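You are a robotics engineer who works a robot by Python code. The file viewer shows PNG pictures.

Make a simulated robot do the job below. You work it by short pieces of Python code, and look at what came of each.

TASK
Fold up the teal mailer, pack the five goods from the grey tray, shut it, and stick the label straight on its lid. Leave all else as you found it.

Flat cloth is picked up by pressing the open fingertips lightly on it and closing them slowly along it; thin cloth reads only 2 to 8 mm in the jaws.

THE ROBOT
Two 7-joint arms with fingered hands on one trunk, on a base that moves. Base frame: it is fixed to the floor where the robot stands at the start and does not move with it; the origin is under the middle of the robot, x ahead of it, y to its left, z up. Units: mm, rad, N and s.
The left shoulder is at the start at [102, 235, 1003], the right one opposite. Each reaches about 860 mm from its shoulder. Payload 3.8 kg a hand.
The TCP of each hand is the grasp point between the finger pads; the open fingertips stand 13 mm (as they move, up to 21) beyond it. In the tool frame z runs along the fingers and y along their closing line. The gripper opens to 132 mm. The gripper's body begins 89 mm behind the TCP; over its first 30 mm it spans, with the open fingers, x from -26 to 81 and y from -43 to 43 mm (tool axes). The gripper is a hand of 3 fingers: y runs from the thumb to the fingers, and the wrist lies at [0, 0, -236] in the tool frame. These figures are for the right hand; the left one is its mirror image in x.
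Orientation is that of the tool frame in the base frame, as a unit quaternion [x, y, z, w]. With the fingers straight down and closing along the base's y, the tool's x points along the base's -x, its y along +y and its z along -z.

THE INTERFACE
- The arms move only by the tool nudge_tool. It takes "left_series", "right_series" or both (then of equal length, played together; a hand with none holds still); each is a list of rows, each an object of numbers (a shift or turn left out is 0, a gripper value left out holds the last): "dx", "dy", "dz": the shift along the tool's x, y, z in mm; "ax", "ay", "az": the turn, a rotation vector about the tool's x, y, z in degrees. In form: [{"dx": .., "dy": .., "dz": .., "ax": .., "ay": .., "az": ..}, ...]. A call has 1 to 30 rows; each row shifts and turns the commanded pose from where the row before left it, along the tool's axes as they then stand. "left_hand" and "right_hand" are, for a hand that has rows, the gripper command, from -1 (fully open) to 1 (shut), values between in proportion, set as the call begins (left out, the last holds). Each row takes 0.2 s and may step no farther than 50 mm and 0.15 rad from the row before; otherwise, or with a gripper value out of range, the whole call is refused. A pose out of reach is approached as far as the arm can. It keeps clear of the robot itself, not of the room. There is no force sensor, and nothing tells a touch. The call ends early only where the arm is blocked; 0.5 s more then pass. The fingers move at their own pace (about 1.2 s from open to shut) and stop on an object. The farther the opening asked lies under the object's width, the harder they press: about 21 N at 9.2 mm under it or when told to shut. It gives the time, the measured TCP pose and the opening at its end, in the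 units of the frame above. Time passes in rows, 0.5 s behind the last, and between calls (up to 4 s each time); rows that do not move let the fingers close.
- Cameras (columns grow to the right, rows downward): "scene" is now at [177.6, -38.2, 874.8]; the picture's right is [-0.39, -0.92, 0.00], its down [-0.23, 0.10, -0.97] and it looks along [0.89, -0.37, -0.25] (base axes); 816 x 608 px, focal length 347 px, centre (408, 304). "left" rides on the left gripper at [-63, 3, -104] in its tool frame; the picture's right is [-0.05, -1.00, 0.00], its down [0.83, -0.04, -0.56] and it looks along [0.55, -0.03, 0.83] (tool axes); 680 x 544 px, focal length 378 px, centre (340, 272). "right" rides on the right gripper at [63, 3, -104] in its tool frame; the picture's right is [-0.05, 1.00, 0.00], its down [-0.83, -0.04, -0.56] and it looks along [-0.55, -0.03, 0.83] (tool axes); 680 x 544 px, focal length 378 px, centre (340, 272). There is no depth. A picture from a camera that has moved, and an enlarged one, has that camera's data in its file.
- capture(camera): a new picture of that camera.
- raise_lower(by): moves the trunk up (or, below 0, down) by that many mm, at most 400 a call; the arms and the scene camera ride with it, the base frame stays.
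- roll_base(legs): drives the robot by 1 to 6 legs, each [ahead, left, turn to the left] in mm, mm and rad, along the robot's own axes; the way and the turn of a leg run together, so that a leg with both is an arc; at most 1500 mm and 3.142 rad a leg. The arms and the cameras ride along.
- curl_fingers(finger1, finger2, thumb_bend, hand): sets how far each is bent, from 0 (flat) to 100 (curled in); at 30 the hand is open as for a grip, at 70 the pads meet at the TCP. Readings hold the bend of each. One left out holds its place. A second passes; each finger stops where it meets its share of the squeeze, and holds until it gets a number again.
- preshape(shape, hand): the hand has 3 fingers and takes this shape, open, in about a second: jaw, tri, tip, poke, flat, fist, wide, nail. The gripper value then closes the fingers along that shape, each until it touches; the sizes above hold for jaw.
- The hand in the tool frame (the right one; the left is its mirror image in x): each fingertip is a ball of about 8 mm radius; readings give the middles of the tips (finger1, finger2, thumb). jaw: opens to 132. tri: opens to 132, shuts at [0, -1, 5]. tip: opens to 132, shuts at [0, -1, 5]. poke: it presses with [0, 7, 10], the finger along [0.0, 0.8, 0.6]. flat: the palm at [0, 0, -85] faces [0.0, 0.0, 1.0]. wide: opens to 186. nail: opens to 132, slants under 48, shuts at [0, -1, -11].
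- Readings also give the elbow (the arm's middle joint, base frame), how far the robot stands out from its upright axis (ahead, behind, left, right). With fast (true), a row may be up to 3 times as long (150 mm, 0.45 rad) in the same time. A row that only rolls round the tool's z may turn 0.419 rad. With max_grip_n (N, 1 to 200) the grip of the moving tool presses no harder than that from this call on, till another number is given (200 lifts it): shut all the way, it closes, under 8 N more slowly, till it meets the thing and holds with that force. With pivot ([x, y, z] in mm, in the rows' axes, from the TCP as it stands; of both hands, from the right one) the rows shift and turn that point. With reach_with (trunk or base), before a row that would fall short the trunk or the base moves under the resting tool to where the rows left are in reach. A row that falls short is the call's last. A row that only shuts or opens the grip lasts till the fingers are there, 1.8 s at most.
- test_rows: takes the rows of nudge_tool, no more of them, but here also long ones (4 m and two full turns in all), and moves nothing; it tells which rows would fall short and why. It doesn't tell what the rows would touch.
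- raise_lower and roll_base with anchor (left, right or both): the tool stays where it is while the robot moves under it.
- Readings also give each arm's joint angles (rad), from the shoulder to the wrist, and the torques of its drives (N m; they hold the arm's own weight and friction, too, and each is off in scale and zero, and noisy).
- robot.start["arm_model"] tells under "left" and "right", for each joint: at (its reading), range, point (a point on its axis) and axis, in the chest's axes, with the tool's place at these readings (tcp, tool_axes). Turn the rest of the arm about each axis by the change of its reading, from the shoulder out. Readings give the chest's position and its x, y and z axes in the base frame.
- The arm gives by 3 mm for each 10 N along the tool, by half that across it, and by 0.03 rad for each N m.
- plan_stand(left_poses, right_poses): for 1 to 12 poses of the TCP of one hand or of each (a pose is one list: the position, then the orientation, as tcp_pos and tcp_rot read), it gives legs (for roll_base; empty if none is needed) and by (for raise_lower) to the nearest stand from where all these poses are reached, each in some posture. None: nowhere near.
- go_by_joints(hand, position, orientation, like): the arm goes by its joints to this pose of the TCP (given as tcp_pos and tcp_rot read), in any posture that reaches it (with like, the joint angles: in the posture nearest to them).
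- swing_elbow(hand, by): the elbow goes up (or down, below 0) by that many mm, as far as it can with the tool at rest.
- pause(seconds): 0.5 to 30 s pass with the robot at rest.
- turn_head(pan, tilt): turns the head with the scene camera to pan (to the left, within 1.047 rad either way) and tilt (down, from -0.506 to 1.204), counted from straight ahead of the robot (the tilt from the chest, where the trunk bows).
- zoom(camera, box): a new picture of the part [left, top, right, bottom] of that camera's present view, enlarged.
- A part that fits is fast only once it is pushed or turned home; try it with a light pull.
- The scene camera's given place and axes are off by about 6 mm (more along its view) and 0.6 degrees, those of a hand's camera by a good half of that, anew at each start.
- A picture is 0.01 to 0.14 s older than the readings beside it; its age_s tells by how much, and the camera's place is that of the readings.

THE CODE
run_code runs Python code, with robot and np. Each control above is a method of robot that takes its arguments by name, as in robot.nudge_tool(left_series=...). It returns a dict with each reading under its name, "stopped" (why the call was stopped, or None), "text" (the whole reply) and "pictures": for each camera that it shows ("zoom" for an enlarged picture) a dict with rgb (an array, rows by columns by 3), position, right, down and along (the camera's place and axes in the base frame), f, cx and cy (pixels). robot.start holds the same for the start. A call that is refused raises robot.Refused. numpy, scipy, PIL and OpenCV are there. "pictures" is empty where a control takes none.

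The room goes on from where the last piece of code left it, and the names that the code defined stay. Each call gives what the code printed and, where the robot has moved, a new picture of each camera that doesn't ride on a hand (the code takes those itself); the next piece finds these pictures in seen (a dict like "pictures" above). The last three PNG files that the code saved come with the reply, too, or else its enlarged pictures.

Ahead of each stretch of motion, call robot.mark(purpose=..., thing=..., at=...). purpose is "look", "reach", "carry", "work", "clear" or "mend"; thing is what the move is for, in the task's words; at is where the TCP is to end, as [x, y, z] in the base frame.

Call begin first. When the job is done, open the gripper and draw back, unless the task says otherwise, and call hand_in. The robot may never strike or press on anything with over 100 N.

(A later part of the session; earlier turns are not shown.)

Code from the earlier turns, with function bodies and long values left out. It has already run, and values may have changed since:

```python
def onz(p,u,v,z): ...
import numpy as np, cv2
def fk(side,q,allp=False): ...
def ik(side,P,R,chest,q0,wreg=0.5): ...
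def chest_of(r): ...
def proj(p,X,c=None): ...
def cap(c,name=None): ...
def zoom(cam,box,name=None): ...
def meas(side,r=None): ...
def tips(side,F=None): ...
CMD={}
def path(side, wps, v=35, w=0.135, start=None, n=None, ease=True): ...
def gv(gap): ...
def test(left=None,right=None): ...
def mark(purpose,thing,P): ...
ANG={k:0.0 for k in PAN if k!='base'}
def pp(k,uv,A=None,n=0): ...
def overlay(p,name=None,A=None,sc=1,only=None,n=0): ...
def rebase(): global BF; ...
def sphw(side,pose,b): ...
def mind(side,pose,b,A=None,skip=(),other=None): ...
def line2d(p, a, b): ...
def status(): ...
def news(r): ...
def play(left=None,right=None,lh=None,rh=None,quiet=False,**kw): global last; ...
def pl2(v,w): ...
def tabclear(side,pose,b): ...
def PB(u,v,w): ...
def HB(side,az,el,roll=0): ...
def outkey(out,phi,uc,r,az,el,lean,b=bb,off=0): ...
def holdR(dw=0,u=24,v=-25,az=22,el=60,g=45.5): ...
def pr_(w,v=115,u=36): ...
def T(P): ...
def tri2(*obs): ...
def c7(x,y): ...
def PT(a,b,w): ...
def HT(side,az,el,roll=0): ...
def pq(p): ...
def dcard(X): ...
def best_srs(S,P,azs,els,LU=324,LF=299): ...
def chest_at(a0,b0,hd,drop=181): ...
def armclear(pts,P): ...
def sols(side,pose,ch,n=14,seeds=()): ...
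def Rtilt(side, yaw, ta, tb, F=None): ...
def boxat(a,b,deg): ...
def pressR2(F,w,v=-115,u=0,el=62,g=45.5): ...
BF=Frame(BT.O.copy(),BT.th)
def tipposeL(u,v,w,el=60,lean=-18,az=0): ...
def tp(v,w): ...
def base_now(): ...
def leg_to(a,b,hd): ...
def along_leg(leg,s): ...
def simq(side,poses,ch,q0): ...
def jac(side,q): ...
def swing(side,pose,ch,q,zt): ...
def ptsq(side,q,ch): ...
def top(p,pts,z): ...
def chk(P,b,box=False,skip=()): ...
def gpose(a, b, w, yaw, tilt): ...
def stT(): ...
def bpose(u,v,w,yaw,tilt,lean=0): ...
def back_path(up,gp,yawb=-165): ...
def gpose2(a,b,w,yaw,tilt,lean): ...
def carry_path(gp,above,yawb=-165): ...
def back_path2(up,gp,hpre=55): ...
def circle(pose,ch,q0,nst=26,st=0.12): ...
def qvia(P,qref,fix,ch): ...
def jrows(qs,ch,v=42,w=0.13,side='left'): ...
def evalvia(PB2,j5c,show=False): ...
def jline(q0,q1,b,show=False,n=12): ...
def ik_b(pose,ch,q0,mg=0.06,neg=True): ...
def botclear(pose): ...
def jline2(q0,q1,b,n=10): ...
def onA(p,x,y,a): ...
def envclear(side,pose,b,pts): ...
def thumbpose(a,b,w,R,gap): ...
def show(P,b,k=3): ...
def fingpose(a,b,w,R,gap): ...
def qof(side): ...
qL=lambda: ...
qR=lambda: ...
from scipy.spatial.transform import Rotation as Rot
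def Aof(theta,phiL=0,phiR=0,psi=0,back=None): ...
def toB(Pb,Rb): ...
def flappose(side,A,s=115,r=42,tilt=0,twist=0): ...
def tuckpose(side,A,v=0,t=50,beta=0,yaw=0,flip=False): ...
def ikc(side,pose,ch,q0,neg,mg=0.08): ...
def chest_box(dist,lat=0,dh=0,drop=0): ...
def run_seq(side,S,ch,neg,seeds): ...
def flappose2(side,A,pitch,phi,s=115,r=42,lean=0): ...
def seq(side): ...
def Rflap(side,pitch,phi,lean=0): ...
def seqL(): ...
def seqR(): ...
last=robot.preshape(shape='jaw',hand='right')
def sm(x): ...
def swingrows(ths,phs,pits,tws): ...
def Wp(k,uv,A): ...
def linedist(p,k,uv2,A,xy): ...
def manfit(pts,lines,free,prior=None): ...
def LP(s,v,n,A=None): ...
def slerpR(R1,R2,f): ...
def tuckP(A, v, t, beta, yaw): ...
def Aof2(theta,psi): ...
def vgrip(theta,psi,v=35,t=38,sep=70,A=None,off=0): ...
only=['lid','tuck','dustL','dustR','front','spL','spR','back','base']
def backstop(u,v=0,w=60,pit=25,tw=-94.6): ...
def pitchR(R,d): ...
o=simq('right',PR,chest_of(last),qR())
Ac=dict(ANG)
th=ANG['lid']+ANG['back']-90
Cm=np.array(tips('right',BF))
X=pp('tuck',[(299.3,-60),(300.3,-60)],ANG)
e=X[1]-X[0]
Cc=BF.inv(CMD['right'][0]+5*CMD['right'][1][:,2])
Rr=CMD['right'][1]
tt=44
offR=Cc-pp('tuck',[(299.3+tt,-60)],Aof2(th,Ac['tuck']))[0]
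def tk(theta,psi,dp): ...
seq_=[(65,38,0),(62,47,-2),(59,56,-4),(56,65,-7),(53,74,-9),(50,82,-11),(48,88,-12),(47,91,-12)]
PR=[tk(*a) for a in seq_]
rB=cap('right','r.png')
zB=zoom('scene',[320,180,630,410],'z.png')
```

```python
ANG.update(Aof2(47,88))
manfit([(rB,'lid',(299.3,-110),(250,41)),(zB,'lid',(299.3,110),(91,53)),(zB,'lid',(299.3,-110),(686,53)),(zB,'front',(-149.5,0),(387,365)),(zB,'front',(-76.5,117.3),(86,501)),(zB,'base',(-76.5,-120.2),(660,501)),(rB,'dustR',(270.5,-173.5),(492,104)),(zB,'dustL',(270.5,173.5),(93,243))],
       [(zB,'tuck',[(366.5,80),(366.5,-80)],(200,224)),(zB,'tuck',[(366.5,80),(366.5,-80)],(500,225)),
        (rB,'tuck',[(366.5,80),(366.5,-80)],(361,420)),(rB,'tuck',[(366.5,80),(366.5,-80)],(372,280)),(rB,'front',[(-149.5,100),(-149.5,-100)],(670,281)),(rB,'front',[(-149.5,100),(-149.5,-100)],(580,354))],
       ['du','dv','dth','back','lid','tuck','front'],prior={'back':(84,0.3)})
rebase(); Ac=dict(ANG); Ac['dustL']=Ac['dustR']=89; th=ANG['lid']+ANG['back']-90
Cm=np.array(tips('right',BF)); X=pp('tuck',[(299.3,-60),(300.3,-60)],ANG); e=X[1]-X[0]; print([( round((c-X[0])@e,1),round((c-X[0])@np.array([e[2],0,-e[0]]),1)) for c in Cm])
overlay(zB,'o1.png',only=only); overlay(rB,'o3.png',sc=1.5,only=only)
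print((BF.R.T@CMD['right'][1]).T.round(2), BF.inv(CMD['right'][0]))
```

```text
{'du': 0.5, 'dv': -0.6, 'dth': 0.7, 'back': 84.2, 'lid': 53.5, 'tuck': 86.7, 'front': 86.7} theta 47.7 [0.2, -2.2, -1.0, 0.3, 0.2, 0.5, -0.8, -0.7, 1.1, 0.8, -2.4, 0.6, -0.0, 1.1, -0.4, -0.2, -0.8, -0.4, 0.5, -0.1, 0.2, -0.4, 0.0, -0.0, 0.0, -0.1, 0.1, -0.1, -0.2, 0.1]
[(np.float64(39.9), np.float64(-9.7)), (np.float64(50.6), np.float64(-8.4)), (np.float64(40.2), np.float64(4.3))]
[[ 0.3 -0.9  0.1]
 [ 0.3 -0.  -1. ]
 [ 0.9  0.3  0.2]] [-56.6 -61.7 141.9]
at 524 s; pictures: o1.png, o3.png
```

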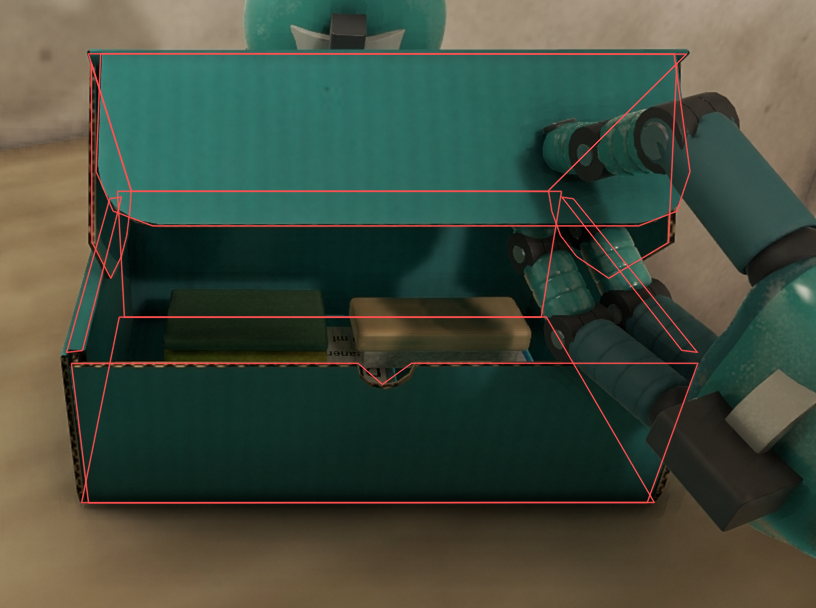

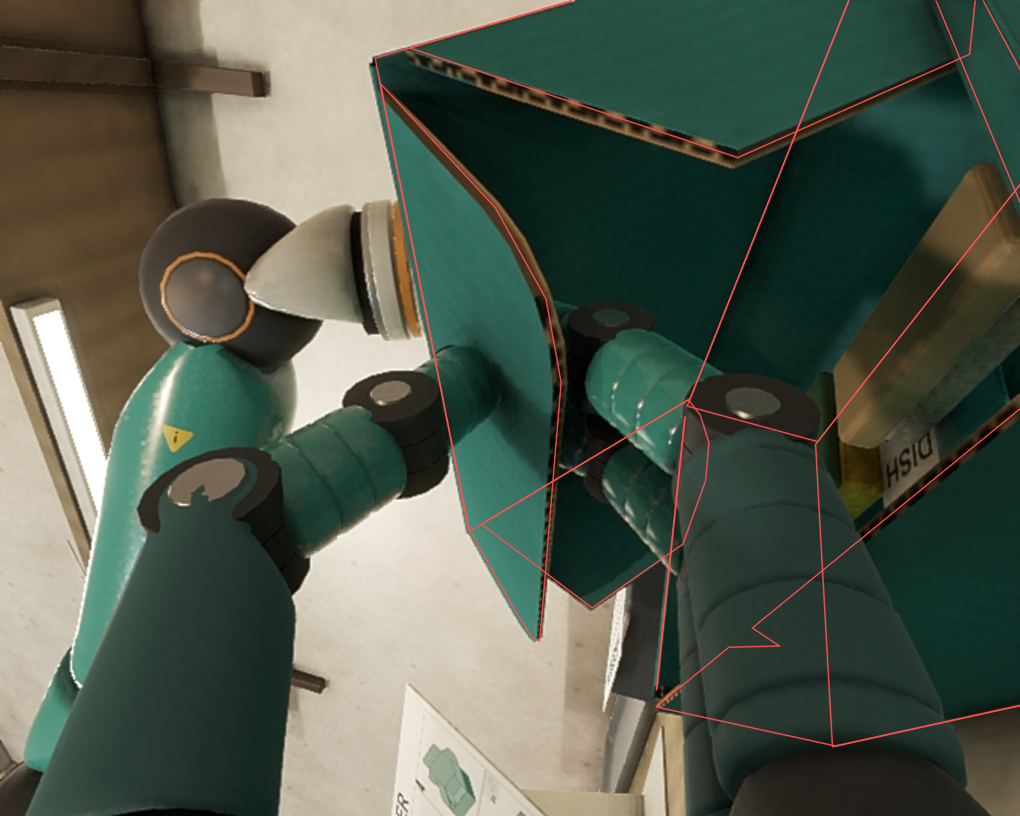

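```python
def Rside(pitch,lean):
    l=np.radians(lean); z=np.array([0,np.sin(l),-np.cos(l)]); y=np.array([-1.,0,0]); R=np.c_[np.cross(y,z),y,z]
    return Rot.from_rotvec([0,-np.radians(pitch),0]).as_matrix()@R
def vside(theta,psi,t=45,gap=56,lean=62,v=-58,offT=0,offF=0,pit=None):
    A=Aof2(theta,psi); X=pp('tuck',[(299.3+t,v),(299.3+t+1,v)],A); e=X[1]-X[0]; no=np.array([e[2],0,-e[0]])
    Cf=X[0]+(9.4+offF)*no; g=gap/2+8.5
    f1=np.array([12,g,5.]); tb=np.array([0,-g,4.])
    H=LP(0,0,0,A); nl=LP(0,0,-1,A)-H
    if pit is None:
        ps=np.linspace(-45,50,191); ds=[(Cf+Rside(p,lean)@(tb-f1)-H)@nl-9.4-offT for p in ps]; pit=ps[np.argmin(np.abs(ds))]
    R=Rside(pit,lean); Ct=Cf+R@(tb-f1)
    return toB(Cf-R@f1,R),pit,Cf,Ct,(Ct-H)@(LP(1,0,0,A)-H)
for a in ((48,47),(48,70),(48,98),(60,98),(71,96)):
    x=vside(*a); q,e,pts=ik('right',*x[0],chest_of(last),np.array([1,1,-1,2,1,-0.8,-2.])); print(a,BF.inv(x[0][0]).round(0),x[1],x[2].round(0),x[3].round(0),round(x[4]),q.round(2).tolist(),round(e,1),mind('right',x[0],53,Aof2(*a),skip=('tuck','lid')))
Rr=CMD['right'][1]
hv=vside(45,45,offF=26,pit=-14)[0]; print(BF.inv(hv[0]))
w1=(PB(-88,-68,170),pitchR(Rr,-10)); w2=(PB(-128,-85,185),slerpR(w1[1],hv[1],0.12)); w3=(PB(-118,-88,228),slerpR(w1[1],hv[1],0.45))
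PR=path('right',[w1+(16,),w2+(22,),w3,hv]); o=simq('right',PR,chest_of(last),qR())
for p,x in zip(PR,o): print(BF.inv(p[0]).round(0),x[0].round(2).tolist(),round(x[1],1),mind('right',p,60,Aof2(47,47)),mind('right',p,53,Aof2(47,47)),mind('right',p,53,Aof2(33,47)))
```

```text
(48, 47) [-34. -57. 178.] -21.5 [-73. -58. 180.] [ -1. -53. 163.] 123 [1.21, 0.46, -0.49, 0.72, 1.93, -1.67, -2.69] 0.0 (27.3, 'thM-dustR')
(48, 70) [-33. -57. 168.] -9.5 [-71. -58. 161.] [  2. -53. 160.] 118 [1.12, 0.52, -0.52, 0.92, 1.92, -1.53, -2.79] 0.0 (27.8, 'thM-dustR')
(48, 98) [-23. -57. 154.] -2.0 [-60. -58. 142.] [ 13. -53. 151.] 104 [1.09, 0.51, -0.51, 0.93, 1.89, -1.46, -2.92] 0.0 (27.8, 'thM-dustR')
(60, 98) [-38. -57. 130.] 10.0 [-71. -58. 111.] [ -1. -53. 134.] 104 [0.88, 0.4, -0.21, 1.18, 1.57, -1.49, -2.98] 3.6 (27.8, 'thM-dustR')
(71, 96) [-47. -57. 106.] 20.5 [-77. -58.  81.] [-12. -53. 117.] 105 [0.76, 0.5, -0.33, 1.4, 1.57, -1.27, -2.98] 22.3 (-0.5, 'f1T-front')
[-28.3 -56.8 219.1]
[-61. -62. 148.] [0.69, 0.77, -1.19, 1.85, -1.3, -0.8, -1.13] 0.0 (-8.4, 'thD-tuck') (1.5, 'thM-tuck') (8.1, 'f1P-front')
[-72. -64. 159.] [0.71, 0.83, -1.19, 1.96, -1.13, -0.81, -1.25] 0.0 (1.5, 'thT-tuck') (13.3, 'thT-tuck') (9.5, 'thT-tuck')
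[-85. -67. 168.] [0.72, 0.89, -1.2, 2.08, -0.98, -0.83, -1.34] 0.0 (11.7, 'thT-tuck') (23.5, 'thT-tuck') (13.5, 'thT-tuck')
[-105.  -75.  176.] [0.74, 0.98, -1.21, 2.2, -0.82, -0.84, -1.36] 0.0 (11.2, 'f1T-tuck') (23.0, 'f1T-tuck') (29.8, 'thT-tuck')
[-126.  -84.  183.] [0.76, 1.09, -1.21, 2.31, -0.68, -0.82, -1.35] 0.0 (22.8, 'f1T-tuck') (30.6, 'f1T-tuck') (47.4, 'thT-tuck')
[-128.  -85.  191.] [0.84, 1.16, -1.21, 2.36, -0.48, -0.78, -1.34] 0.0 (24.3, 'f1T-tuck') (30.7, 'f1T-tuck') (46.2, 'thT-tuck')
[-126.  -86.  202.] [0.95, 1.23, -1.23, 2.38, -0.26, -0.71, -1.32] 0.0 (25.3, 'f1T-tuck') (30.2, 'f1T-tuck') (44.3, 'thT-tuck')
[-124.  -86.  214.] [1.08, 1.3, -1.26, 2.38, -0.04, -0.61, -1.3] 0.0 (28.7, 'f1T-tuck') (31.9, 'f1T-tuck') (44.1, 'thT-tuck')
[-122.  -87.  223.] [1.22, 1.35, -1.33, 2.34, 0.2, -0.48, -1.32] 0.0 (33.6, 'f1T-tuck') (35.6, 'f1T-tuck') (44.0, 'thT-tuck')
[-119.  -88.  228.] [1.4, 1.38, -1.47, 2.28, 0.43, -0.34, -1.37] 0.0 (37.0, 'f1T-tuck') (39.3, 'f1T-tuck') (41.4, 'thT-tuck')
[-115.  -88.  228.] [1.67, 1.37, -1.75, 2.2, 0.65, -0.16, -1.41] 0.0 (37.3, 'f1T-tuck') (40.7, 'f1T-tuck') (35.0, 'thT-tuck')
[-109.  -87.  228.] [1.45, 1.35, -1.44, 2.1, 1.69, -0.3, -2.39] 0.0 (36.0, 'f1T-tuck') (40.1, 'f1T-tuck') (27.6, 'thT-tuck')
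[-101.  -85.  228.] [1.35, 1.29, -1.28, 1.98, 2.0, -0.47, -2.63] 0.0 (33.7, 'f1T-tuck') (38.0, 'f1T-tuck') (20.4, 'thT-tuck')
[-91. -81. 227.] [1.32, 1.21, -1.2, 1.84, 2.17, -0.63, -2.73] 0.0 (31.1, 'f1T-tuck') (35.0, 'f1T-tuck') (16.3, 'thT-tuck')
[-79. -77. 226.] [1.32, 1.13, -1.17, 1.68, 2.29, -0.79, -2.78] 0.0 (29.3, 'f1T-tuck') (32.0, 'f1T-tuck') (13.2, 'thT-tuck')
[-66. -72. 225.] [1.33, 1.03, -1.15, 1.5, 2.39, -0.94, -2.8] 0.0 (29.5, 'f1T-tuck') (30.5, 'f1T-tuck') (9.9, 'thT-tuck')
[-52. -66. 223.] [1.35, 0.92, -1.15, 1.3, 2.46, -1.1, -2.82] 0.0 (29.7, 'f1T-tuck') (31.5, 'f1T-tuck') (6.1, 'thT-tuck')
[-36. -60. 221.] [1.39, 0.78, -1.15, 1.04, 2.52, -1.28, -2.84] 0.0 (29.3, 'f1T-tuck') (32.6, 'f1T-tuck') (2.0, 'thT-tuck')
[-28. -57. 219.] [1.41, 0.7, -1.16, 0.88, 2.55, -1.39, -2.85] 0.0 (28.9, 'f1T-tuck') (32.8, 'f1T-tuck') (-3.5, 'f1T-tuck')
at 524 s; pictures: none, as the robot has not moved
```

```python
def Rside(pitch,lean,yaw=0):
    l=np.radians(lean); z=np.array([0,np.sin(l),-np.cos(l)]); y=np.array([1.,0,0]); R=np.c_[np.cross(y,z),y,z]
    R=R@Rot.from_rotvec([-np.radians(yaw),0,0]).as_matrix()   # yaw>0: hand points more toward the lid hinge
    return Rot.from_rotvec([0,-np.radians(pitch),0]).as_matrix()@R
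def vside(theta,psi,t=45,gap=56,lean=62,v=-55,offT=0,offF=0,pit=None,yaw=10):
    A=Aof2(theta,psi); X=pp('tuck',[(299.3+t,v),(299.3+t+1,v)],A); e=X[1]-X[0]; no=np.array([e[2],0,-e[0]])
    Cf=X[0]+(9.4+offF)*no; g=gap/2+8.5
    f1=np.array([0,-g,4.]); tb=np.array([-12,g,5.])
    H=LP(0,0,0,A); nl=LP(0,0,-1,A)-H
    if pit is None:
        ps=np.linspace(-45,60,211); ds=[(Cf+Rside(p,lean,yaw)@(tb-f1)-H)@nl-9.4-offT for p in ps]; pit=ps[np.argmin(np.abs(ds))]
    R=Rside(pit,lean,yaw); Ct=Cf+R@(tb-f1)
    return toB(Cf-R@f1,R),pit,Cf,Ct,(Ct-H)@(LP(1,0,0,A)-H)
print(Rside(0,62,10).T.round(2))
for a in ((48,47),(48,70),(48,98),(60,98),(70,96)):
    x=vside(*a); q,e,pts=ik('right',*x[0],chest_of(last),np.array([1,1,-1,2,1,-0.8,0.])); print(a,BF.inv(x[0][0]).round(0),x[1],x[2].round(0),x[3].round(0),round(x[4]),q.round(2).tolist(),round(e,1),mind('right',x[0],53,Aof2(*a),skip=('tuck','lid')),T(pts[5]).round(0))
hv=vside(45,45,offF=30,pit=0)[0]; hv=(hv[0]-BF.R[:,0]*25,hv[1]); print(BF.inv(hv[0]))
w1=(PB(-88,-68,170),pitchR(Rr,-10)); w2=(PB(-130,-88,186),slerpR(w1[1],hv[1],0.12)); w3=(PB(-122,-95,228),slerpR(w1[1],hv[1],0.5))
PR=path('right',[w1+(16,),w2+(22,),w3,hv]); o=simq('right',PR,chest_of(last),qR())
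for p,x in zip(PR,o): print(BF.inv(p[0]).round(0),x[0].round(2).tolist(),round(x[1],1),mind('right',p,53,Aof2(47,47)),mind('right',p,53,Aof2(33,47)))
```

```text
[[ 0.   0.5  0.9]
 [ 1.  -0.1  0.1]
 [ 0.2  0.9 -0.5]]
(48, 47) [-37. -64. 180.] -8.0 [-73. -55. 180.] [ -2. -71. 165.] 125 [1.03, 0.71, -0.63, 1.27, 1.99, -1.22, 0.48] 0.0 (14.7, 'f2M-dustR') [ 25.  -6. 294.]
(48, 70) [-37. -64. 169.] 4.0 [-71. -55. 161.] [  1. -71. 161.] 120 [0.94, 0.72, -0.6, 1.37, 1.94, -1.09, 0.32] 0.0 (12.6, 'f2M-dustR') [  5.   3. 275.]
(48, 98) [-27. -64. 154.] 12.0 [-60. -55. 142.] [ 11. -71. 152.] 106 [0.89, 0.69, -0.57, 1.37, 1.9, -1.04, 0.17] 0.0 (11.4, 'f2M-dustR') [  1.   5. 253.]
(60, 98) [-41. -64. 130.] 24.0 [-71. -55. 111.] [ -3. -71. 135.] 106 [0.75, 0.68, -0.53, 1.46, 1.87, -0.92, -0.05] 0.0 (11.4, 'f2M-dustR') [-29.  20. 213.]
(70, 96) [-50. -64. 108.] 34.0 [-77. -55.  84.] [-14. -71. 120.] 108 [0.64, 0.63, -0.47, 1.49, 1.86, -0.86, -0.28] 0.0 (1.9, 'thT-front') [-49.  29. 175.]
[-56.6 -64.1 224.2]
[-61. -62. 148.] [0.69, 0.77, -1.19, 1.85, -1.3, -0.8, -1.13] 0.0 (1.3, 'thM-tuck') (7.9, 'f1P-front')
[-72. -63. 159.] [0.71, 0.82, -1.19, 1.96, -1.14, -0.81, -1.24] 0.0 (12.9, 'thT-tuck') (9.7, 'thT-tuck')
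[-85. -67. 168.] [0.72, 0.88, -1.2, 2.07, -0.99, -0.83, -1.33] 0.0 (23.0, 'thT-tuck') (13.0, 'thT-tuck')
[-103.  -74.  176.] [0.71, 0.96, -1.21, 2.14, -1.02, -0.8, -1.35] 0.0 (21.1, 'f1T-tuck') (31.8, 'thT-tuck')
[-125.  -85.  182.] [0.69, 1.06, -1.22, 2.19, -1.13, -0.75, -1.31] 0.0 (21.3, 'f1T-tuck') (56.6, 'thT-tuck')
[-130.  -88.  189.] [0.7, 1.11, -1.22, 2.18, -1.23, -0.68, -1.28] 0.0 (18.9, 'f1T-tuck') (64.0, 'f1T-tuck')
[-129.  -89.  198.] [0.74, 1.16, -1.22, 2.16, -1.34, -0.61, -1.22] 0.0 (13.6, 'f1T-tuck') (54.4, 'f1T-tuck')
[-128.  -90.  207.] [0.78, 1.21, -1.23, 2.14, -1.48, -0.54, -1.13] 0.0 (12.5, 'f1T-tuck') (44.7, 'f1T-tuck')
[-127.  -91.  216.] [0.85, 1.25, -1.26, 2.11, -1.65, -0.49, -1.01] 0.0 (14.7, 'f2T-tuck') (36.4, 'f1T-tuck')
[-125.  -93.  223.] [0.95, 1.29, -1.32, 2.08, -1.83, -0.48, -0.87] 0.0 (16.4, 'f2T-tuck') (30.6, 'f1T-tuck')
[-123.  -94.  227.] [1.05, 1.31, -1.41, 2.04, -2.02, -0.49, -0.74] 0.0 (18.7, 'f2T-tuck') (27.1, 'f1T-tuck')
[-121.  -95.  228.] [1.16, 1.32, -1.5, 1.99, -2.19, -0.51, -0.63] 0.0 (19.2, 'f2T-tuck') (24.3, 'f1T-tuck')
[-117.  -95.  228.] [1.27, 1.32, -1.58, 1.94, -2.34, -0.54, -0.55] 0.0 (19.4, 'f2T-tuck') (19.7, 'f1T-tuck')
[-112.  -93.  228.] [1.37, 1.3, -1.66, 1.88, -2.47, -0.56, -0.48] 0.0 (20.5, 'f2T-tuck') (14.0, 'f1T-tuck')
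[-104.  -90.  228.] [1.46, 1.27, -1.73, 1.82, -2.59, -0.59, -0.43] 0.0 (22.3, 'f2T-tuck') (8.8, 'f2T-tuck')
[-96. -85. 227.] [1.55, 1.23, -1.79, 1.76, -2.69, -0.62, -0.39] 0.0 (24.0, 'f2T-tuck') (-3.2, 'f2T-tuck')
[-85. -80. 227.] [1.63, 1.18, -1.84, 1.69, -2.78, -0.65, -0.36] 0.0 (25.7, 'f2T-tuck') (-8.1, 'f2D-tuck')
[-74. -74. 226.] [1.71, 1.12, -1.91, 1.62, -2.84, -0.69, -0.36] 0.0 (27.0, 'f2T-tuck') (-4.8, 'f2T-tuck')
[-63. -67. 225.] [1.81, 1.05, -2.02, 1.55, -2.84, -0.73, -0.41] 0.0 (28.1, 'f2T-tuck') (-0.6, 'f2T-tuck')
[-57. -64. 224.] [1.86, 1.01, -2.07, 1.51, -2.84, -0.74, -0.43] 0.0 (29.4, 'f2T-tuck') (1.4, 'f2T-tuck')
at 524 s; pictures: none, as the robot has not moved
```

```python
w1=(PB(-88,-68,170),pitchR(Rr,-10)); w2=(PB(-135,-88,192),pitchR(Rr,-24))
PR=path('right',[w1+(15,),w2+(22,)]); o=simq('right',PR,chest_of(last),qR())
for p,x in zip(PR,o): print(BF.inv(p[0]).round(0),x[0].round(2).tolist(),round(x[1],1),mind('right',p,61,Aof2(47,47),skip=('tuck',)))
mark('clear','mailer tuck flap',w2[0])
r=play(right=PR,rh=gv(32))
sB=cap('scene'); lB=cap('left'); rB=cap('right','r.png'); zB=zoom('scene',[320,150,630,410],'z.png')
```

```text
[-60. -62. 147.] [0.69, 0.77, -1.19, 1.84, -1.31, -0.8, -1.12] 0.0 (11.6, 'f1P-front')
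[-69. -63. 156.] [0.7, 0.81, -1.19, 1.94, -1.17, -0.8, -1.22] 0.0 (25.4, 'f1P-front')
[-80. -66. 164.] [0.71, 0.86, -1.2, 2.03, -1.04, -0.82, -1.31] 0.0 (38.6, 'f1T-dustR')
[-92. -69. 173.] [0.74, 0.92, -1.21, 2.13, -0.89, -0.85, -1.38] 0.0 (48.3, 'f1T-dustR')
[-107.  -75.  181.] [0.78, 0.99, -1.22, 2.25, -0.72, -0.89, -1.45] 0.0 (62.4, 'f1T-dustR')
[-125.  -83.  188.] [0.81, 1.07, -1.23, 2.36, -0.56, -0.93, -1.49] 0.0 (80.7, 'f1T-dustR')
[-135.  -88.  192.] [0.83, 1.11, -1.23, 2.41, -0.49, -0.95, -1.5] 0.0 (91.1, 'f1T-dustR')
left tcp [103.3   5.   62.1] meas-cmd [-1.4  1.3  0.1] [ 0.  -0.1  0.3] gap 124.8 q [1.55, 0.26, -1.41, 0.67, -1.88, 1.12, -0.7] tq [17.9, 5.2, 3.0, 0.7, -0.1, -0.2, 0.0]
   tips [[122.3, 73.6, 64.1], [100.3, 75.5, 55.5], [98.4, -67.2, 56.2]]
right tcp [-136.4  -87.2  193.1] meas-cmd [-1.4  0.8  1.1] [ 0.   0.  -0.1] gap 31.7 q [0.78, 1.1, -1.18, 2.41, -0.47, -0.94, -1.55] tq [9.4, 6.2, 5.1, 3.7, -0.7, 0.1, -0.0]
   tips [[-131.3, -97.3, 168.1], [-139.8, -74.2, 169.1], [-129.2, -85.8, 217.1]]
at 526 s; pictures: scene, r.png, z.png
```

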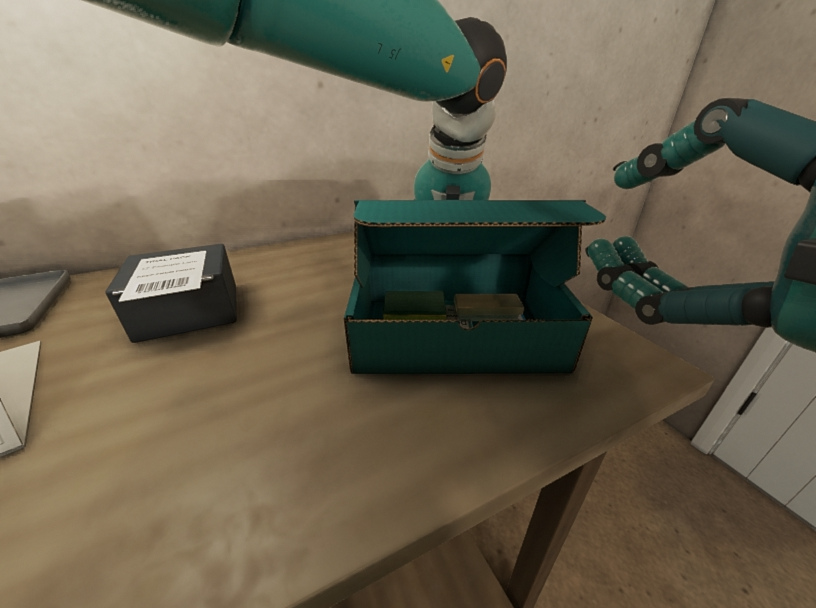

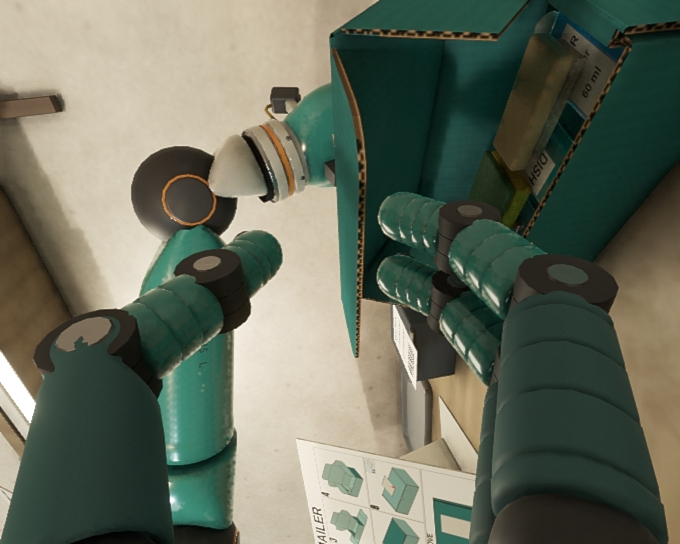

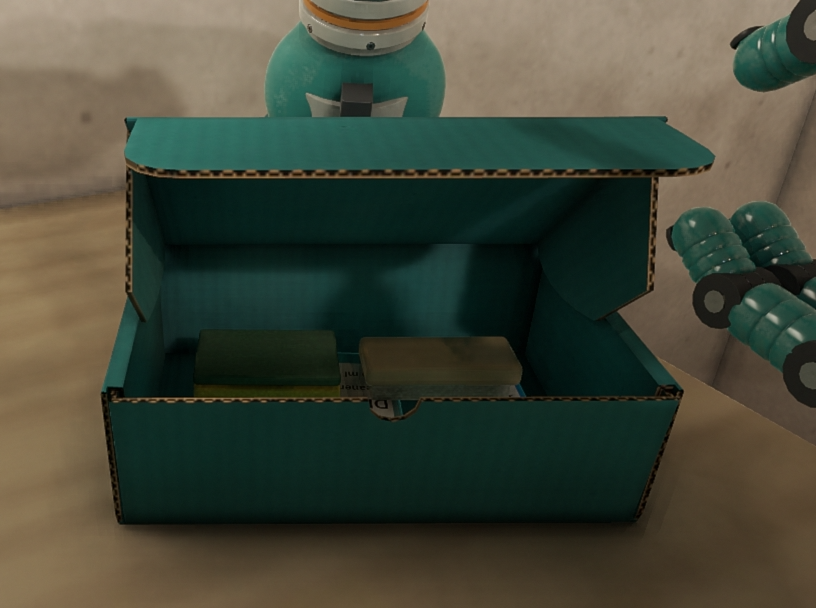

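```python
ANG.update(Aof2(48,40))
manfit([(rB,'lid',(299.3,-110),(332,34)),(zB,'lid',(299.3,110),(128,121)),(zB,'lid',(299.3,-110),(665,120)),(zB,'front',(-149.5,0),(394,400)),(zB,'front',(-76.5,117.3),(124,522)),(zB,'base',(-76.5,-120.2),(637,520)),(rB,'dustR',(270.5,-173.5),(498,37)),(zB,'dustL',(270.5,173.5),(130,290)),(zB,'dustR',(270.5,-173.5),(651,289))],
       [(zB,'tuck',[(366.5,80),(366.5,-80)],(200,173)),(zB,'tuck',[(366.5,80),(366.5,-80)],(600,172)),
        (rB,'tuck',[(366.5,80),(366.5,-80)],(358,350)),(rB,'tuck',[(366.5,80),(366.5,-80)],(361,200)),(rB,'front',[(-149.5,100),(-149.5,-100)],(622,58)),(rB,'front',[(-149.5,100),(-149.5,-100)],(527,228))],
       ['du','dv','dth','back','lid','tuck','front'],prior={'back':(84,0.3)})
rebase(); Ac=dict(ANG); Ac['dustL']=Ac['dustR']=89; th=ANG['lid']+ANG['back']-90; ps0=ANG['tuck']
ch=chest_of(last)
hv=vside(th,ps0,t=50,offF=24,pit=-6)[0]
qb,e,_=ik('right',*hv,ch,np.array([1.15,0.9,-0.85,1.4,2.0,-1.1,0.35])); print(qb.round(2),e,BF.inv(hv[0]))
mid=(PB(-112,-88,232),slerpR(CMD['right'][1],hv[1],0.5))
for f in np.linspace(0,1,9):
    q=qR()+(qb-qR())*f; P_,R_=fk('right',q)[:2]; pose=(ch[0]+ch[1]@P_,ch[1]@R_)
    print(round(f,2),BF.inv(pose[0]).round(0),(BF.R.T@pose[1][:,2]).round(2),mind('right',pose,53,Ac))
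```

```text
{'du': -4.5, 'dv': -1.3, 'dth': 0.2, 'back': 86.2, 'lid': 51.2, 'tuck': 42.3, 'front': 87.0} theta 47.5 [0.1, -0.3, -1.4, -0.9, 0.8, -0.5, -0.4, -1.4, 1.0, 0.5, -1.3, 0.6, 0.5, -0.6, -0.8, 0.1, -0.3, 0.1, 0.5, 0.2, 0.4, -0.7, 0.1, -0.9, -0.2, -0.1, 0.0, 0.1, -0.1, 0.1, 0.0, 0.7]
[ 1.1  0.8 -0.8  1.4  2.2 -1.1  0.5] 0.00018608997592502166 [-43.3 -64.1 210.3]
0.0 [-131.  -86.  191.] [ 0.9  0.3 -0.1] (32.1, 'f1T-tuck')
0.12 [ -95. -117.  142.] [ 0.9  0.2 -0.4] (14.8, 'thT-tuck')
0.25 [ -73. -143.  103.] [ 0.8  0.2 -0.6] (4.8, 'f1T-front')
0.38 [ -63. -157.   75.] [ 0.7  0.1 -0.7] (-8.0, 'f2T-outR')
0.5 [ -61. -157.   62.] [ 0.6  0.2 -0.8] (-8.8, 'f1D-outR')
0.62 [ -62. -142.   67.] [ 0.4  0.3 -0.9] (-2.2, 'f2D-dustR')
0.75 [ -61. -116.   93.] [ 0.3  0.5 -0.8] (-9.1, 'f2D-dustR')
0.88 [-55. -87. 141.] [ 0.2  0.7 -0.7] (-9.3, 'f2M-lid')
1.0 [-43. -64. 210.] [ 0.1  0.9 -0.5] (20.6, 'f2T-lid')
at 526 s; pictures: none, as the robot has not moved
```

```python
def Rq(q): return ch[1]@fk('right',q)[1]
qa=qR(); Rf=lambda f: Rq(qa+(qb-qa)*f)
wr=[(PB(-128,-100,212),Rf(0.14)),(PB(-112,-108,236),Rf(0.32)),(PB(-85,-100,240),Rf(0.55)),(PB(-60,-82,228),Rf(0.8)),hv]
PR=path('right',wr); o=simq('right',PR,ch,qa)
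for p,x in zip(PR,o): print(BF.inv(p[0]).round(0),x[0].round(2).tolist(),round(x[1],1),mind('right',p,53,Ac),BF.inv(x[2][5]).round(0))
test(None,PR)
print(BF.inv(ik('left',*CMD['left'],ch,qL())[2][3]),BF.inv(ik('left',*CMD['left'],ch,qL())[2][5]))
```

```text
[-131.  -88.  195.] [0.8, 1.1, -1.16, 2.43, -0.4, -0.97, -1.53] 0.0 (32.1, 'f1T-tuck') [-350. -166.  236.]
[-131.  -92.  200.] [0.83, 1.1, -1.13, 2.47, -0.26, -1.05, -1.49] 0.0 (33.8, 'f1T-tuck') [-350. -161.  255.]
[-130.  -96.  205.] [0.86, 1.09, -1.09, 2.49, -0.12, -1.12, -1.44] 0.0 (35.3, 'f1T-tuck') [-348. -158.  273.]
[-129.  -99.  210.] [0.67, 0.95, -0.79, 2.49, 0.08, -1.19, -1.63] 0.0 (36.5, 'f1T-tuck') [-343. -155.  292.]
[-127. -101.  214.] [0.7, 0.91, -0.73, 2.49, 0.19, -1.28, -1.58] 0.0 (36.8, 'f1T-tuck') [-337. -151.  310.]
[-124. -103.  220.] [0.73, 0.87, -0.68, 2.48, 0.28, -1.38, -1.51] 0.0 (36.6, 'f1T-tuck') [-330. -147.  327.]
[-121. -105.  225.] [0.76, 0.83, -0.63, 2.47, 0.37, -1.46, -1.43] 0.0 (37.0, 'f1T-tuck') [-322. -144.  344.]
[-118. -106.  230.] [0.79, 0.79, -0.58, 2.44, 0.45, -1.55, -1.36] 0.0 (38.1, 'f1T-tuck') [-312. -142.  360.]
[-115. -107.  234.] [0.82, 0.75, -0.53, 2.41, 0.53, -1.62, -1.28] 0.0 (39.9, 'f1T-tuck') [-301. -142.  375.]
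[-112. -108.  236.] [0.84, 0.71, -0.49, 2.37, 0.59, -1.68, -1.2] 0.0 (41.4, 'f1T-tuck') [-290. -142.  388.]
[-109. -108.  237.] [0.86, 0.67, -0.45, 2.33, 0.63, -1.74, -1.12] 0.0 (42.3, 'f1T-tuck') [-279. -141.  398.]
[-105. -108.  238.] [0.88, 0.62, -0.41, 2.28, 0.67, -1.79, -1.04] 0.0 (43.4, 'f1T-tuck') [-267. -141.  407.]
[-101. -107.  239.] [0.9, 0.58, -0.38, 2.23, 0.7, -1.84, -0.95] 0.0 (45.0, 'f1T-tuck') [-254. -142.  415.]
[ -97. -106.  239.] [0.92, 0.54, -0.34, 2.18, 0.73, -1.88, -0.87] 0.0 (47.3, 'f1T-tuck') [-241. -144.  423.]
[ -93. -104.  240.] [0.93, 0.5, -0.3, 2.13, 0.75, -1.92, -0.79] 0.0 (50.3, 'f1T-tuck') [-228. -147.  429.]
[ -89. -102.  240.] [0.94, 0.46, -0.26, 2.08, 0.78, -1.95, -0.71] 0.0 (52.1, 'thT-tuck') [-214. -151.  434.]
[ -86. -100.  240.] [0.95, 0.43, -0.22, 2.03, 0.79, -1.97, -0.63] 0.0 (48.3, 'thT-tuck') [-202. -156.  438.]
[-82. -98. 240.] [0.97, 0.41, -0.2, 1.97, 0.83, -1.99, -0.54] 0.0 (44.4, 'thT-tuck') [-189. -162.  441.]
[-79. -96. 239.] [0.98, 0.4, -0.18, 1.92, 0.87, -1.99, -0.44] 0.0 (40.3, 'thT-tuck') [-175. -168.  443.]
[-76. -94. 238.] [0.99, 0.39, -0.15, 1.86, 0.91, -1.99, -0.34] 0.0 (36.0, 'thT-tuck') [-163. -175.  442.]
[-73. -92. 236.] [1.0, 0.37, -0.12, 1.81, 0.94, -1.99, -0.26] 0.0 (31.9, 'thT-tuck') [-151. -183.  440.]
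[-70. -90. 234.] [1.0, 0.35, -0.09, 1.77, 0.96, -1.99, -0.17] 0.0 (28.1, 'thT-tuck') [-140. -191.  436.]
[-67. -87. 233.] [0.99, 0.32, -0.05, 1.72, 0.98, -1.99, -0.09] 0.0 (25.0, 'thT-tuck') [-130. -200.  430.]
[-64. -85. 230.] [0.99, 0.3, -0.01, 1.68, 0.99, -1.99, -0.01] 0.0 (23.1, 'thT-tuck') [-122. -209.  423.]
[-61. -82. 228.] [0.98, 0.27, 0.03, 1.65, 1.0, -1.98, 0.07] 0.0 (22.2, 'thT-tuck') [-115. -217.  415.]
[-58. -80. 226.] [0.98, 0.24, 0.08, 1.6, 1.02, -1.98, 0.14] 0.0 (22.0, 'thT-tuck') [-104. -227.  405.]
[-55. -77. 224.] [0.98, 0.22, 0.12, 1.54, 1.04, -1.98, 0.21] 0.0 (22.1, 'thT-tuck') [ -95. -236.  394.]
[-52. -75. 221.] [0.98, 0.2, 0.17, 1.5, 1.06, -1.97, 0.28] 0.0 (22.2, 'thT-tuck') [ -87. -246.  381.]
[-50. -72. 218.] [0.97, 0.17, 0.21, 1.45, 1.08, -1.96, 0.35] 0.0 (22.6, 'thT-tuck') [ -80. -254.  366.]
[-47. -69. 215.] [0.97, 0.15, 0.25, 1.42, 1.1, -1.94, 0.42] 0.0 (23.0, 'thT-tuck') [ -76. -261.  350.]
[-44. -66. 212.] [0.95, 0.12, 0.29, 1.39, 1.11, -1.93, 0.49] 0.0 (23.0, 'f2T-lid') [ -73. -267.  332.]
[-43. -64. 210.] [0.95, 0.11, 0.32, 1.37, 1.12, -1.92, 0.53] 0.0 (20.6, 'f2T-lid') [ -73. -270.  323.]
right_series every row is in reach
right fingertips at the last pose, as now bent (base frame): [[488.0, -255.0, 1019.0], [479.0, -262.0, 997.0], [451.0, -222.0, 1010.0]]
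[-193.8  206.3  340.3] [ 20.8   6.5 281.1]
at 526 s; pictures: scene
```

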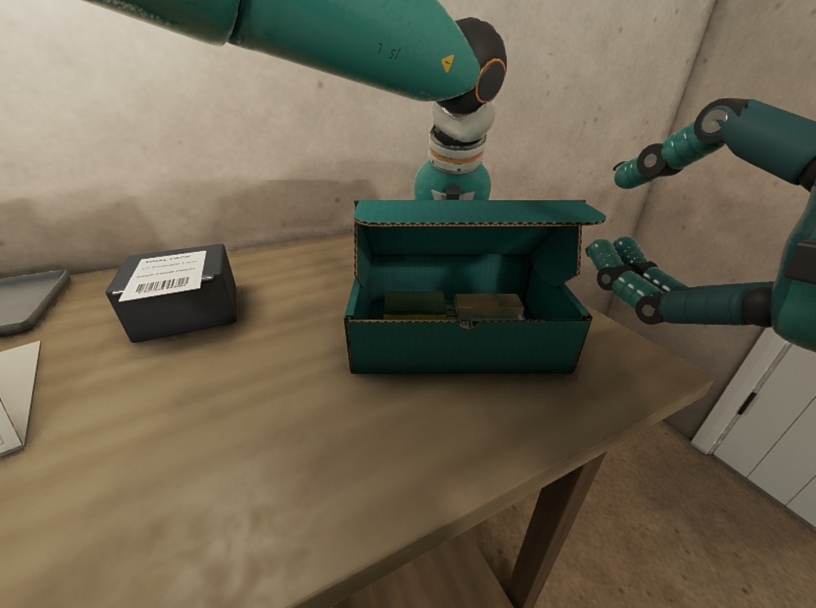

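```python
Ra=CMD['right'][1]
for k in (0.3,0.45,0.6):
    Rm=lambda f: slerpR(slerpR(Ra,hv[1],f),Rf(f),k)
    wr=[(PB(-122,-96,218),Rm(0.2)),(PB(-100,-98,238),Rm(0.45)),(PB(-66,-82,232),Rm(0.75)),hv]
    PR=path('right',wr,w=0.145); o=simq('right',PR,ch,qa); Q=np.array([x[0] for x in o])
    print(k,len(PR),'end',Q[-1].round(2).tolist(),'j4max',Q[:,3].max().round(2),'j6',Q[:,5].min().round(2),Q[:,5].max().round(2),'maxstep',np.abs(np.diff(Q,axis=0)).max().round(2),'clear',min(mind('right',p,53,Ac)[0] for p in PR))
```

```text
0.3 18 end [1.1, 0.84, -0.76, 1.38, -1.01, 1.12, -2.65] j4max 2.42 j6 -0.85 1.12 maxstep 0.2 clear 12.6
0.45 23 end [1.12, 0.86, -0.81, 1.38, -0.97, 1.09, -2.67] j4max 2.44 j6 -0.93 1.09 maxstep 0.18 clear 12.2
0.6 30 end [0.91, 0.36, -0.02, 1.37, 1.45, -1.65, 0.61] j4max 2.48 j6 -1.79 -0.96 maxstep 0.18 clear 20.6
at 526 s; pictures: none, as the robot has not moved
```

```python
o=sphw('right',(np.zeros(3),np.eye(3)),60.5); print(type(o),len(o))
for n,c,r_ in zip(*o) if len(o)==3 else []:
    pass
print([type(x) for x in o])
for b in (60.5,68):
    o=sphw('right',(np.zeros(3),np.eye(3)),b)
    arr=[x for x in o if isinstance(x,np.ndarray) and x.ndim==2][0]; nm=[x for x in o if len(x) and isinstance(x[0],str)][0]; rr=[x for x in o if isinstance(x,np.ndarray) and x.ndim==1 and x.dtype.kind=='f'][0]
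    print(b,[(n,np.round(c).astype(int).tolist(),float(r_)) for n,c,r_ in zip(nm,arr,rr) if n[:2] in('f1','th')])
print(last['right_bend'])
```

```text
<class 'tuple'> 3
[<class 'numpy.ndarray'>, <class 'numpy.ndarray'>, <class 'list'>]
60.5 [('f1T', [12, 24, 5], 8.0), ('f1D', [12, 26, 0], 8.375), ('f1D', [12, 28, -6], 8.75), ('f1D', [12, 30, -11], 9.125), ('f1M', [12, 32, -17], 9.5), ('f1M', [12, 35, -24], 9.875), ('f1M', [12, 38, -31], 10.25), ('f1M', [12, 40, -38], 10.625), ('f1P', [12, 43, -45], 11.5), ('f1P', [12, 40, -52], 11.416666666666666), ('f1P', [12, 38, -60], 11.333333333333334), ('f1P', [12, 35, -68], 11.25), ('f1P', [12, 32, -76], 11.166666666666666), ('f1P', [12, 30, -84], 11.083333333333334), ('thT', [0, -24, 5], 8.0), ('thD', [0, -26, 0], 8.375), ('thD', [0, -28, -6], 8.75), ('thD', [0, -30, -11], 9.125), ('thM', [0, -32, -17], 9.5), ('thM', [0, -37, -24], 9.875), ('thM', [0, -42, -31], 10.25), ('thM', [0, -47, -38], 10.625), ('thP', [0, -52, -45], 11.5), ('thP', [0, -48, -52], 11.416666666666666), ('thP', [0, -44, -60], 11.333333333333334), ('thP', [0, -40, -68], 11.25), ('thP', [0, -35, -76], 11.166666666666666), ('thP', [0, -31, -84], 11.083333333333334)]
68 [('f1T', [12, 11, 6], 8.0), ('f1D', [12, 14, 1], 8.375), ('f1D', [12, 17, -4], 8.75), ('f1D', [12, 20, -9], 9.125), ('f1M', [12, 23, -14], 9.5), ('f1M', [12, 27, -21], 9.875), ('f1M', [12, 30, -28], 10.25), ('f1M', [12, 34, -35], 10.625), ('f1P', [12, 37, -43], 11.5), ('f1P', [12, 36, -51], 11.416666666666666), ('f1P', [12, 34, -59], 11.333333333333334), ('f1P', [12, 32, -67], 11.25), ('f1P', [12, 30, -76], 11.166666666666666), ('f1P', [12, 29, -84], 11.083333333333334), ('thT', [0, -11, 6], 8.0), ('thD', [0, -14, 1], 8.375), ('thD', [0, -17, -4], 8.75), ('thD', [0, -20, -9], 9.125), ('thM', [0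, -23, -14], 9.5), ('thM', [0, -30, -21], 9.875), ('thM', [0, -36, -28], 10.25), ('thM', [0, -42, -35], 10.625), ('thP', [0, -48, -43], 11.5), ('thP', [0, -45, -51], 11.416666666666666), ('thP', [0, -41, -59], 11.333333333333334), ('thP', [0, -38, -67], 11.25), ('thP', [0, -34, -76], 11.166666666666666), ('thP', [0, -31, -84], 11.083333333333334)]
[60.0, 60.0, 60.0]
at 526 s; pictures: none, as the robot has not moved
```

```python
mark('reach','mailer tuck flap',PB(-100,-62,205))
last=robot.curl_fingers(finger1=78,finger2=78,thumb_bend=39,hand='right')
P,R=meas('right'); print([np.round(R.T@(np.array(t)-P),1).tolist() for t in last['right_fingertips']], last['right_bend'])
o=sphw('right',(np.zeros(3),np.eye(3)),[78,78,39]); print([(n,np.round(c).astype(int).tolist()) for c,r_,n in zip(*o) if n[:2] in('f1','th')])
zC=zoom('scene',[560,130,816,340],'z.png'); rB=cap('right','r.png')
S=sphw('right',meas('right'),[78,78,39])
from PIL import Image, ImageDraw
im=Image.fromarray(zC['rgb']); d=ImageDraw.Draw(im)
for c,r_,n in zip(*S):
    if n[:2] in('f1','f2','th'):
        x,y=np.ravel(proj(zC,c))[:2]; rp=r_*zC['f']/((c-zC['position'])@np.array(zC['along'])); d.ellipse([x-rp,y-rp,x+rp,y+rp],outline=(255,60,60))
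im.save('z.png')
```

```text
[[-18.2, 1052.1, -260.5], [-10.6, 1055.7, -282.8], [38.2, 1039.7, -254.0]] [78.0, 78.0, 41.0]
[('f1T', [12, 8, 6]), ('f1D', [12, 11, 1]), ('f1D', [12, 14, -4]), ('f1D', [12, 18, -8]), ('f1M', [12, 21, -13]), ('f1M', [12, 25, -20]), ('f1M', [12, 28, -28]), ('f1M', [12, 32, -35]), ('f1P', [12, 36, -42]), ('f1P', [12, 34, -50]), ('f1P', [12, 33, -59]), ('f1P', [12, 32, -67]), ('f1P', [12, 30, -75]), ('f1P', [12, 28, -84]), ('thT', [0, -60, 4]), ('thD', [0, -60, -2]), ('thD', [0, -60, -8]), ('thD', [0, -60, -14]), ('thM', [0, -60, -20]), ('thM', [0, -59, -27]), ('thM', [0, -58, -34]), ('thM', [0, -57, -42]), ('thP', [0, -56, -49]), ('thP', [0, -52, -56]), ('thP', [0, -47, -63]), ('thP', [0, -42, -70]), ('thP', [0, -37, -78]), ('thP', [0, -32, -85])]
at 527 s; pictures: scene, r.png, z.png
```

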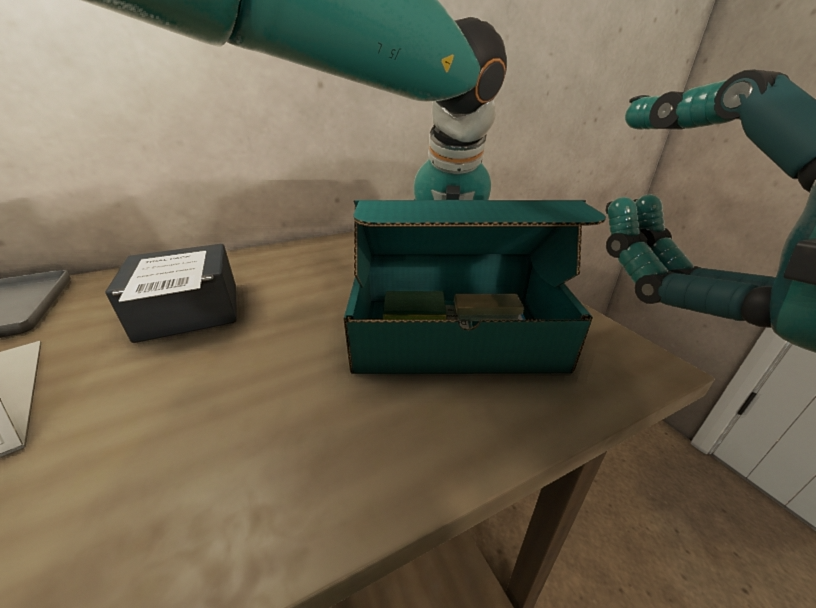

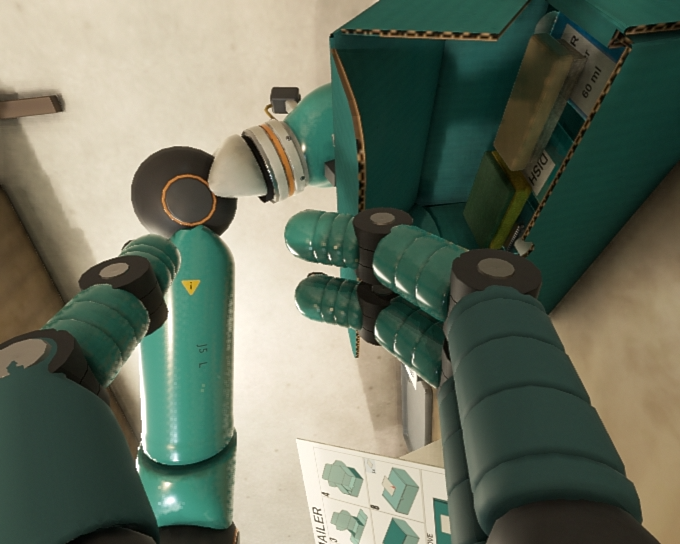

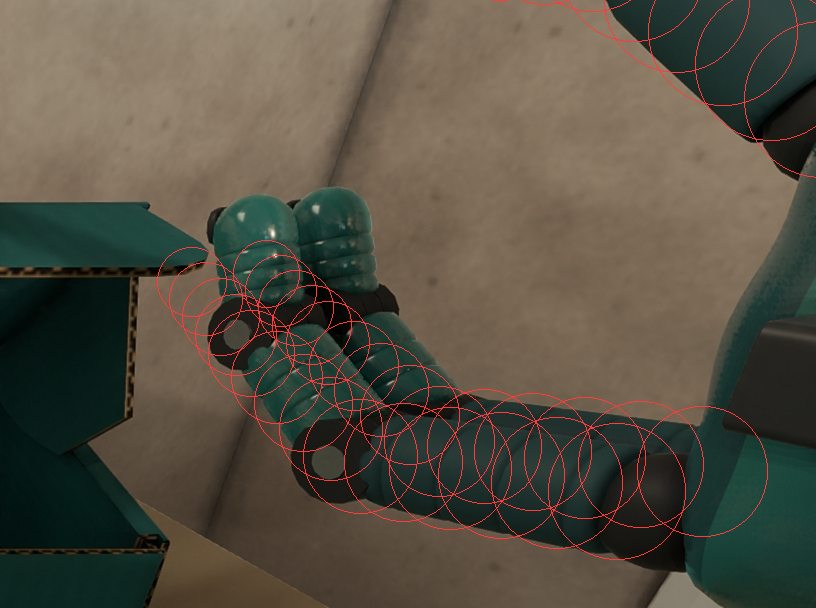

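```python
print(last['right_fingertips'], tips('right',BF))
P,R=meas('right')
def ontool(p,x,y,xt):   # pixel ray meets tool plane x=xt
    A_=onz(p,x,y,900.); B_=onz(p,x,y,1100.); a=R.T@(np.array(A_)-P); b=R.T@(np.array(B_)-P); return (a+(b-a)*(xt-a[0])/(b[0]-a[0])).round(1)
print('scene f2 DIP',ontool(zC,237,333,-21),'PIP',ontool(zC,328,461,-23),'tip',ontool(zC,256,235,-12),'nail',ontool(zC,212,222,-12))
print('cam f1 DIP',ontool(rB,383,217,21),'PIP',ontool(rB,492,267,23),'tip',ontool(rB,310,235,12))
```

```text
[[11.5, -5.2, -5.0], [-12.3, -4.6, -5.5], [-0.3, -61.4, 4.1]] [[-131.9  -97.7  198.6]
 [-140.7  -75.6  198.9]
 [-118.9  -82.4  253.1]]
scene f2 DIP [-21.   14.9 -15.5] PIP [-23.  35. -43.] tip [-12.   -4.4  -8. ] nail [-12.   -5.9   3.7]
cam f1 DIP [ 21.   14.6 -14.6] PIP [ 23.   33.1 -43.1] tip [12.  -6.  -5.9]
at 527 s; pictures: none, as the robot has not moved
```

```python
Rr=CMD['right'][1]; zb=BF.R.T@Rr[:,2]; p_now=90+np.degrees(np.arctan2(zb[2],zb[0])); print('pitch',p_now)
Dt=np.array([12,14.7,-15.]); Kt=np.array([12,34,-43.]); Tt=np.array([12,-5,-5.3])
def hookpose(theta,psi,p=104,a=26,v=-58,du=0,off=0):
    R=pitchR(Rr,p-p_now); Rb=BF.R.T@R; D=Rb@Dt; K=Rb@Kt
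    l=(K-D)*[1,0,1]; l/=np.linalg.norm(l); n=np.array([-l[2],0,l[0]])   # back of the link
    A=Aof2(theta,psi); X=pp('tuck',[(366.5,v),(365.5,v)],A); e=X[0]-X[1]; no=np.array([e[2],0,-e[0]])
    if e@np.array([0,0,-1.])<l@np.array([0,0,-1.]):   # edge on the link
        Dw=X[0]+1.4*no-a*l-(9.7+off)*n
    else: Dw=X[0]-a*e+(10.6+off)*no
    Dw=Dw+[du,0,0]
    return (PB(*(Dw-D)),R),Dw,Dw+K-D,Dw+Rb@Tt-D,n
def wallgap(x,du=0):
    F=pp('front',[(-149.5,-60)],ANG)[0]+[du-1.4,0,0]; a,b=x[1]*[1,0,1],x[2]*[1,0,1]; F=F*[1,0,1]; s=np.clip((F-a)@(b-a)/((b-a)@(b-a)),0,1); return round(np.linalg.norm(F-a-s*(b-a))-9.2-1.8*s,1)
for a_ in ((th,42),(th,60),(th,80),(th,90),(48,99),(58,99),(64,98),(68,97),(70,96)):
    x=hookpose(*a_); q,e,pts=ik('right',*x[0],ch,qR()); print(a_,BF.inv(x[0][0]).round(0),'D',x[1].round(0),'K',x[2].round(0),'n',x[4].round(2),'wall',wallgap(x),'tip',pp('tuck',[(366.5,0)],Aof2(*a_))[0].round(0),q.round(2).tolist(),round(e,1),tabclear('right',x[0],70),mind('right',x[0],[70,70,39],Aof2(*a_),skip=('tuck',)))
```

```text
pitch 80.79287705321372
(np.float64(47.467175067672656), 42) [-81. -41. 220.] D [-87. -58. 204.] K [-108.  -68.  179.] n [ 0.8  0.  -0.6] wall 96.7 tip [-96.   0. 176.] [0.79, 0.84, -1.21, 2.11, -1.04, -0.91, -1.38] 0.0 (146.0, 'palm') (48.0, 'f1D-lid')
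(np.float64(47.467175067672656), 60) [-78. -41. 199.] D [-84. -58. 183.] K [-105.  -68.  158.] n [ 0.8  0.  -0.6] wall 75.8 tip [-93.   0. 155.] [0.78, 0.82, -1.24, 2.05, -1.11, -0.91, -1.32] 0.0 (125.0, 'palm') (34.0, 'f1T-lid')
(np.float64(47.467175067672656), 80) [-68. -41. 178.] D [-74. -58. 162.] K [-95. -68. 137.] n [ 0.8  0.  -0.6] wall 53.0 tip [-82.   0. 135.] [0.8, 0.79, -1.28, 1.96, -1.17, -0.92, -1.24] 0.0 (103.0, 'palm') (18.8, 'f1T-lid')
(np.float64(47.467175067672656), 90) [-60. -41. 170.] D [-66. -58. 153.] K [-87. -68. 128.] n [ 0.8  0.  -0.6] wall 43.1 tip [-74.   0. 126.] [0.81, 0.78, -1.3, 1.91, -1.19, -0.92, -1.19] 0.0 (93.7, 'palm') (13.5, 'f1T-lid')
(48, 99) [-55. -41. 162.] D [-61. -58. 146.] K [-82. -68. 121.] n [ 0.8  0.  -0.6] wall 35.4 tip [-66.   0. 118.] [0.82, 0.77, -1.31, 1.87, -1.21, -0.92, -1.16] 0.0 (86.1, 'palm') (12.9, 'f1T-lid')
(58, 99) [-65. -41. 136.] D [-71. -58. 120.] K [-92. -68.  95.] n [ 0.8  0.  -0.6] wall 12.1 tip [-72.   0.  92.] [0.8, 0.75, -1.37, 1.83, -1.28, -0.97, -1.1] 0.0 (60.9, 'palm') (9.5, 'f1P-front')
(64, 98) [-70. -41. 121.] D [-76. -58. 104.] K [-97. -68.  79.] n [ 0.8  0.  -0.6] wall 3.9 tip [-74.   0.  76.] [0.8, 0.74, -1.41, 1.79, -1.32, -0.99, -1.06] 0.0 (46.0, 'palm') (0.9, 'f1M-front')
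(68, 97) [-72. -41. 110.] D [-78. -58.  93.] K [-99. -68.  68.] n [ 0.8  0.  -0.6] wall -0.6 tip [-75.   0.  66.] [0.79, 0.72, -1.42, 1.76, -1.34, -1.0, -1.04] 0.0 (36.0, 'palm') (-4.8, 'f1M-front')
(70, 96) [-74. -41. 105.] D [-80. -58.  88.] K [-100.  -68.   63.] n [ 0.8  0.  -0.6] wall -2.7 tip [-76.   0.  60.] [0.79, 0.72, -1.43, 1.75, -1.36, -1.01, -1.03] 0.0 (31.3, 'palm') (-6.8, 'f1M-front')
at 527 s; pictures: none, as the robot has not moved
```

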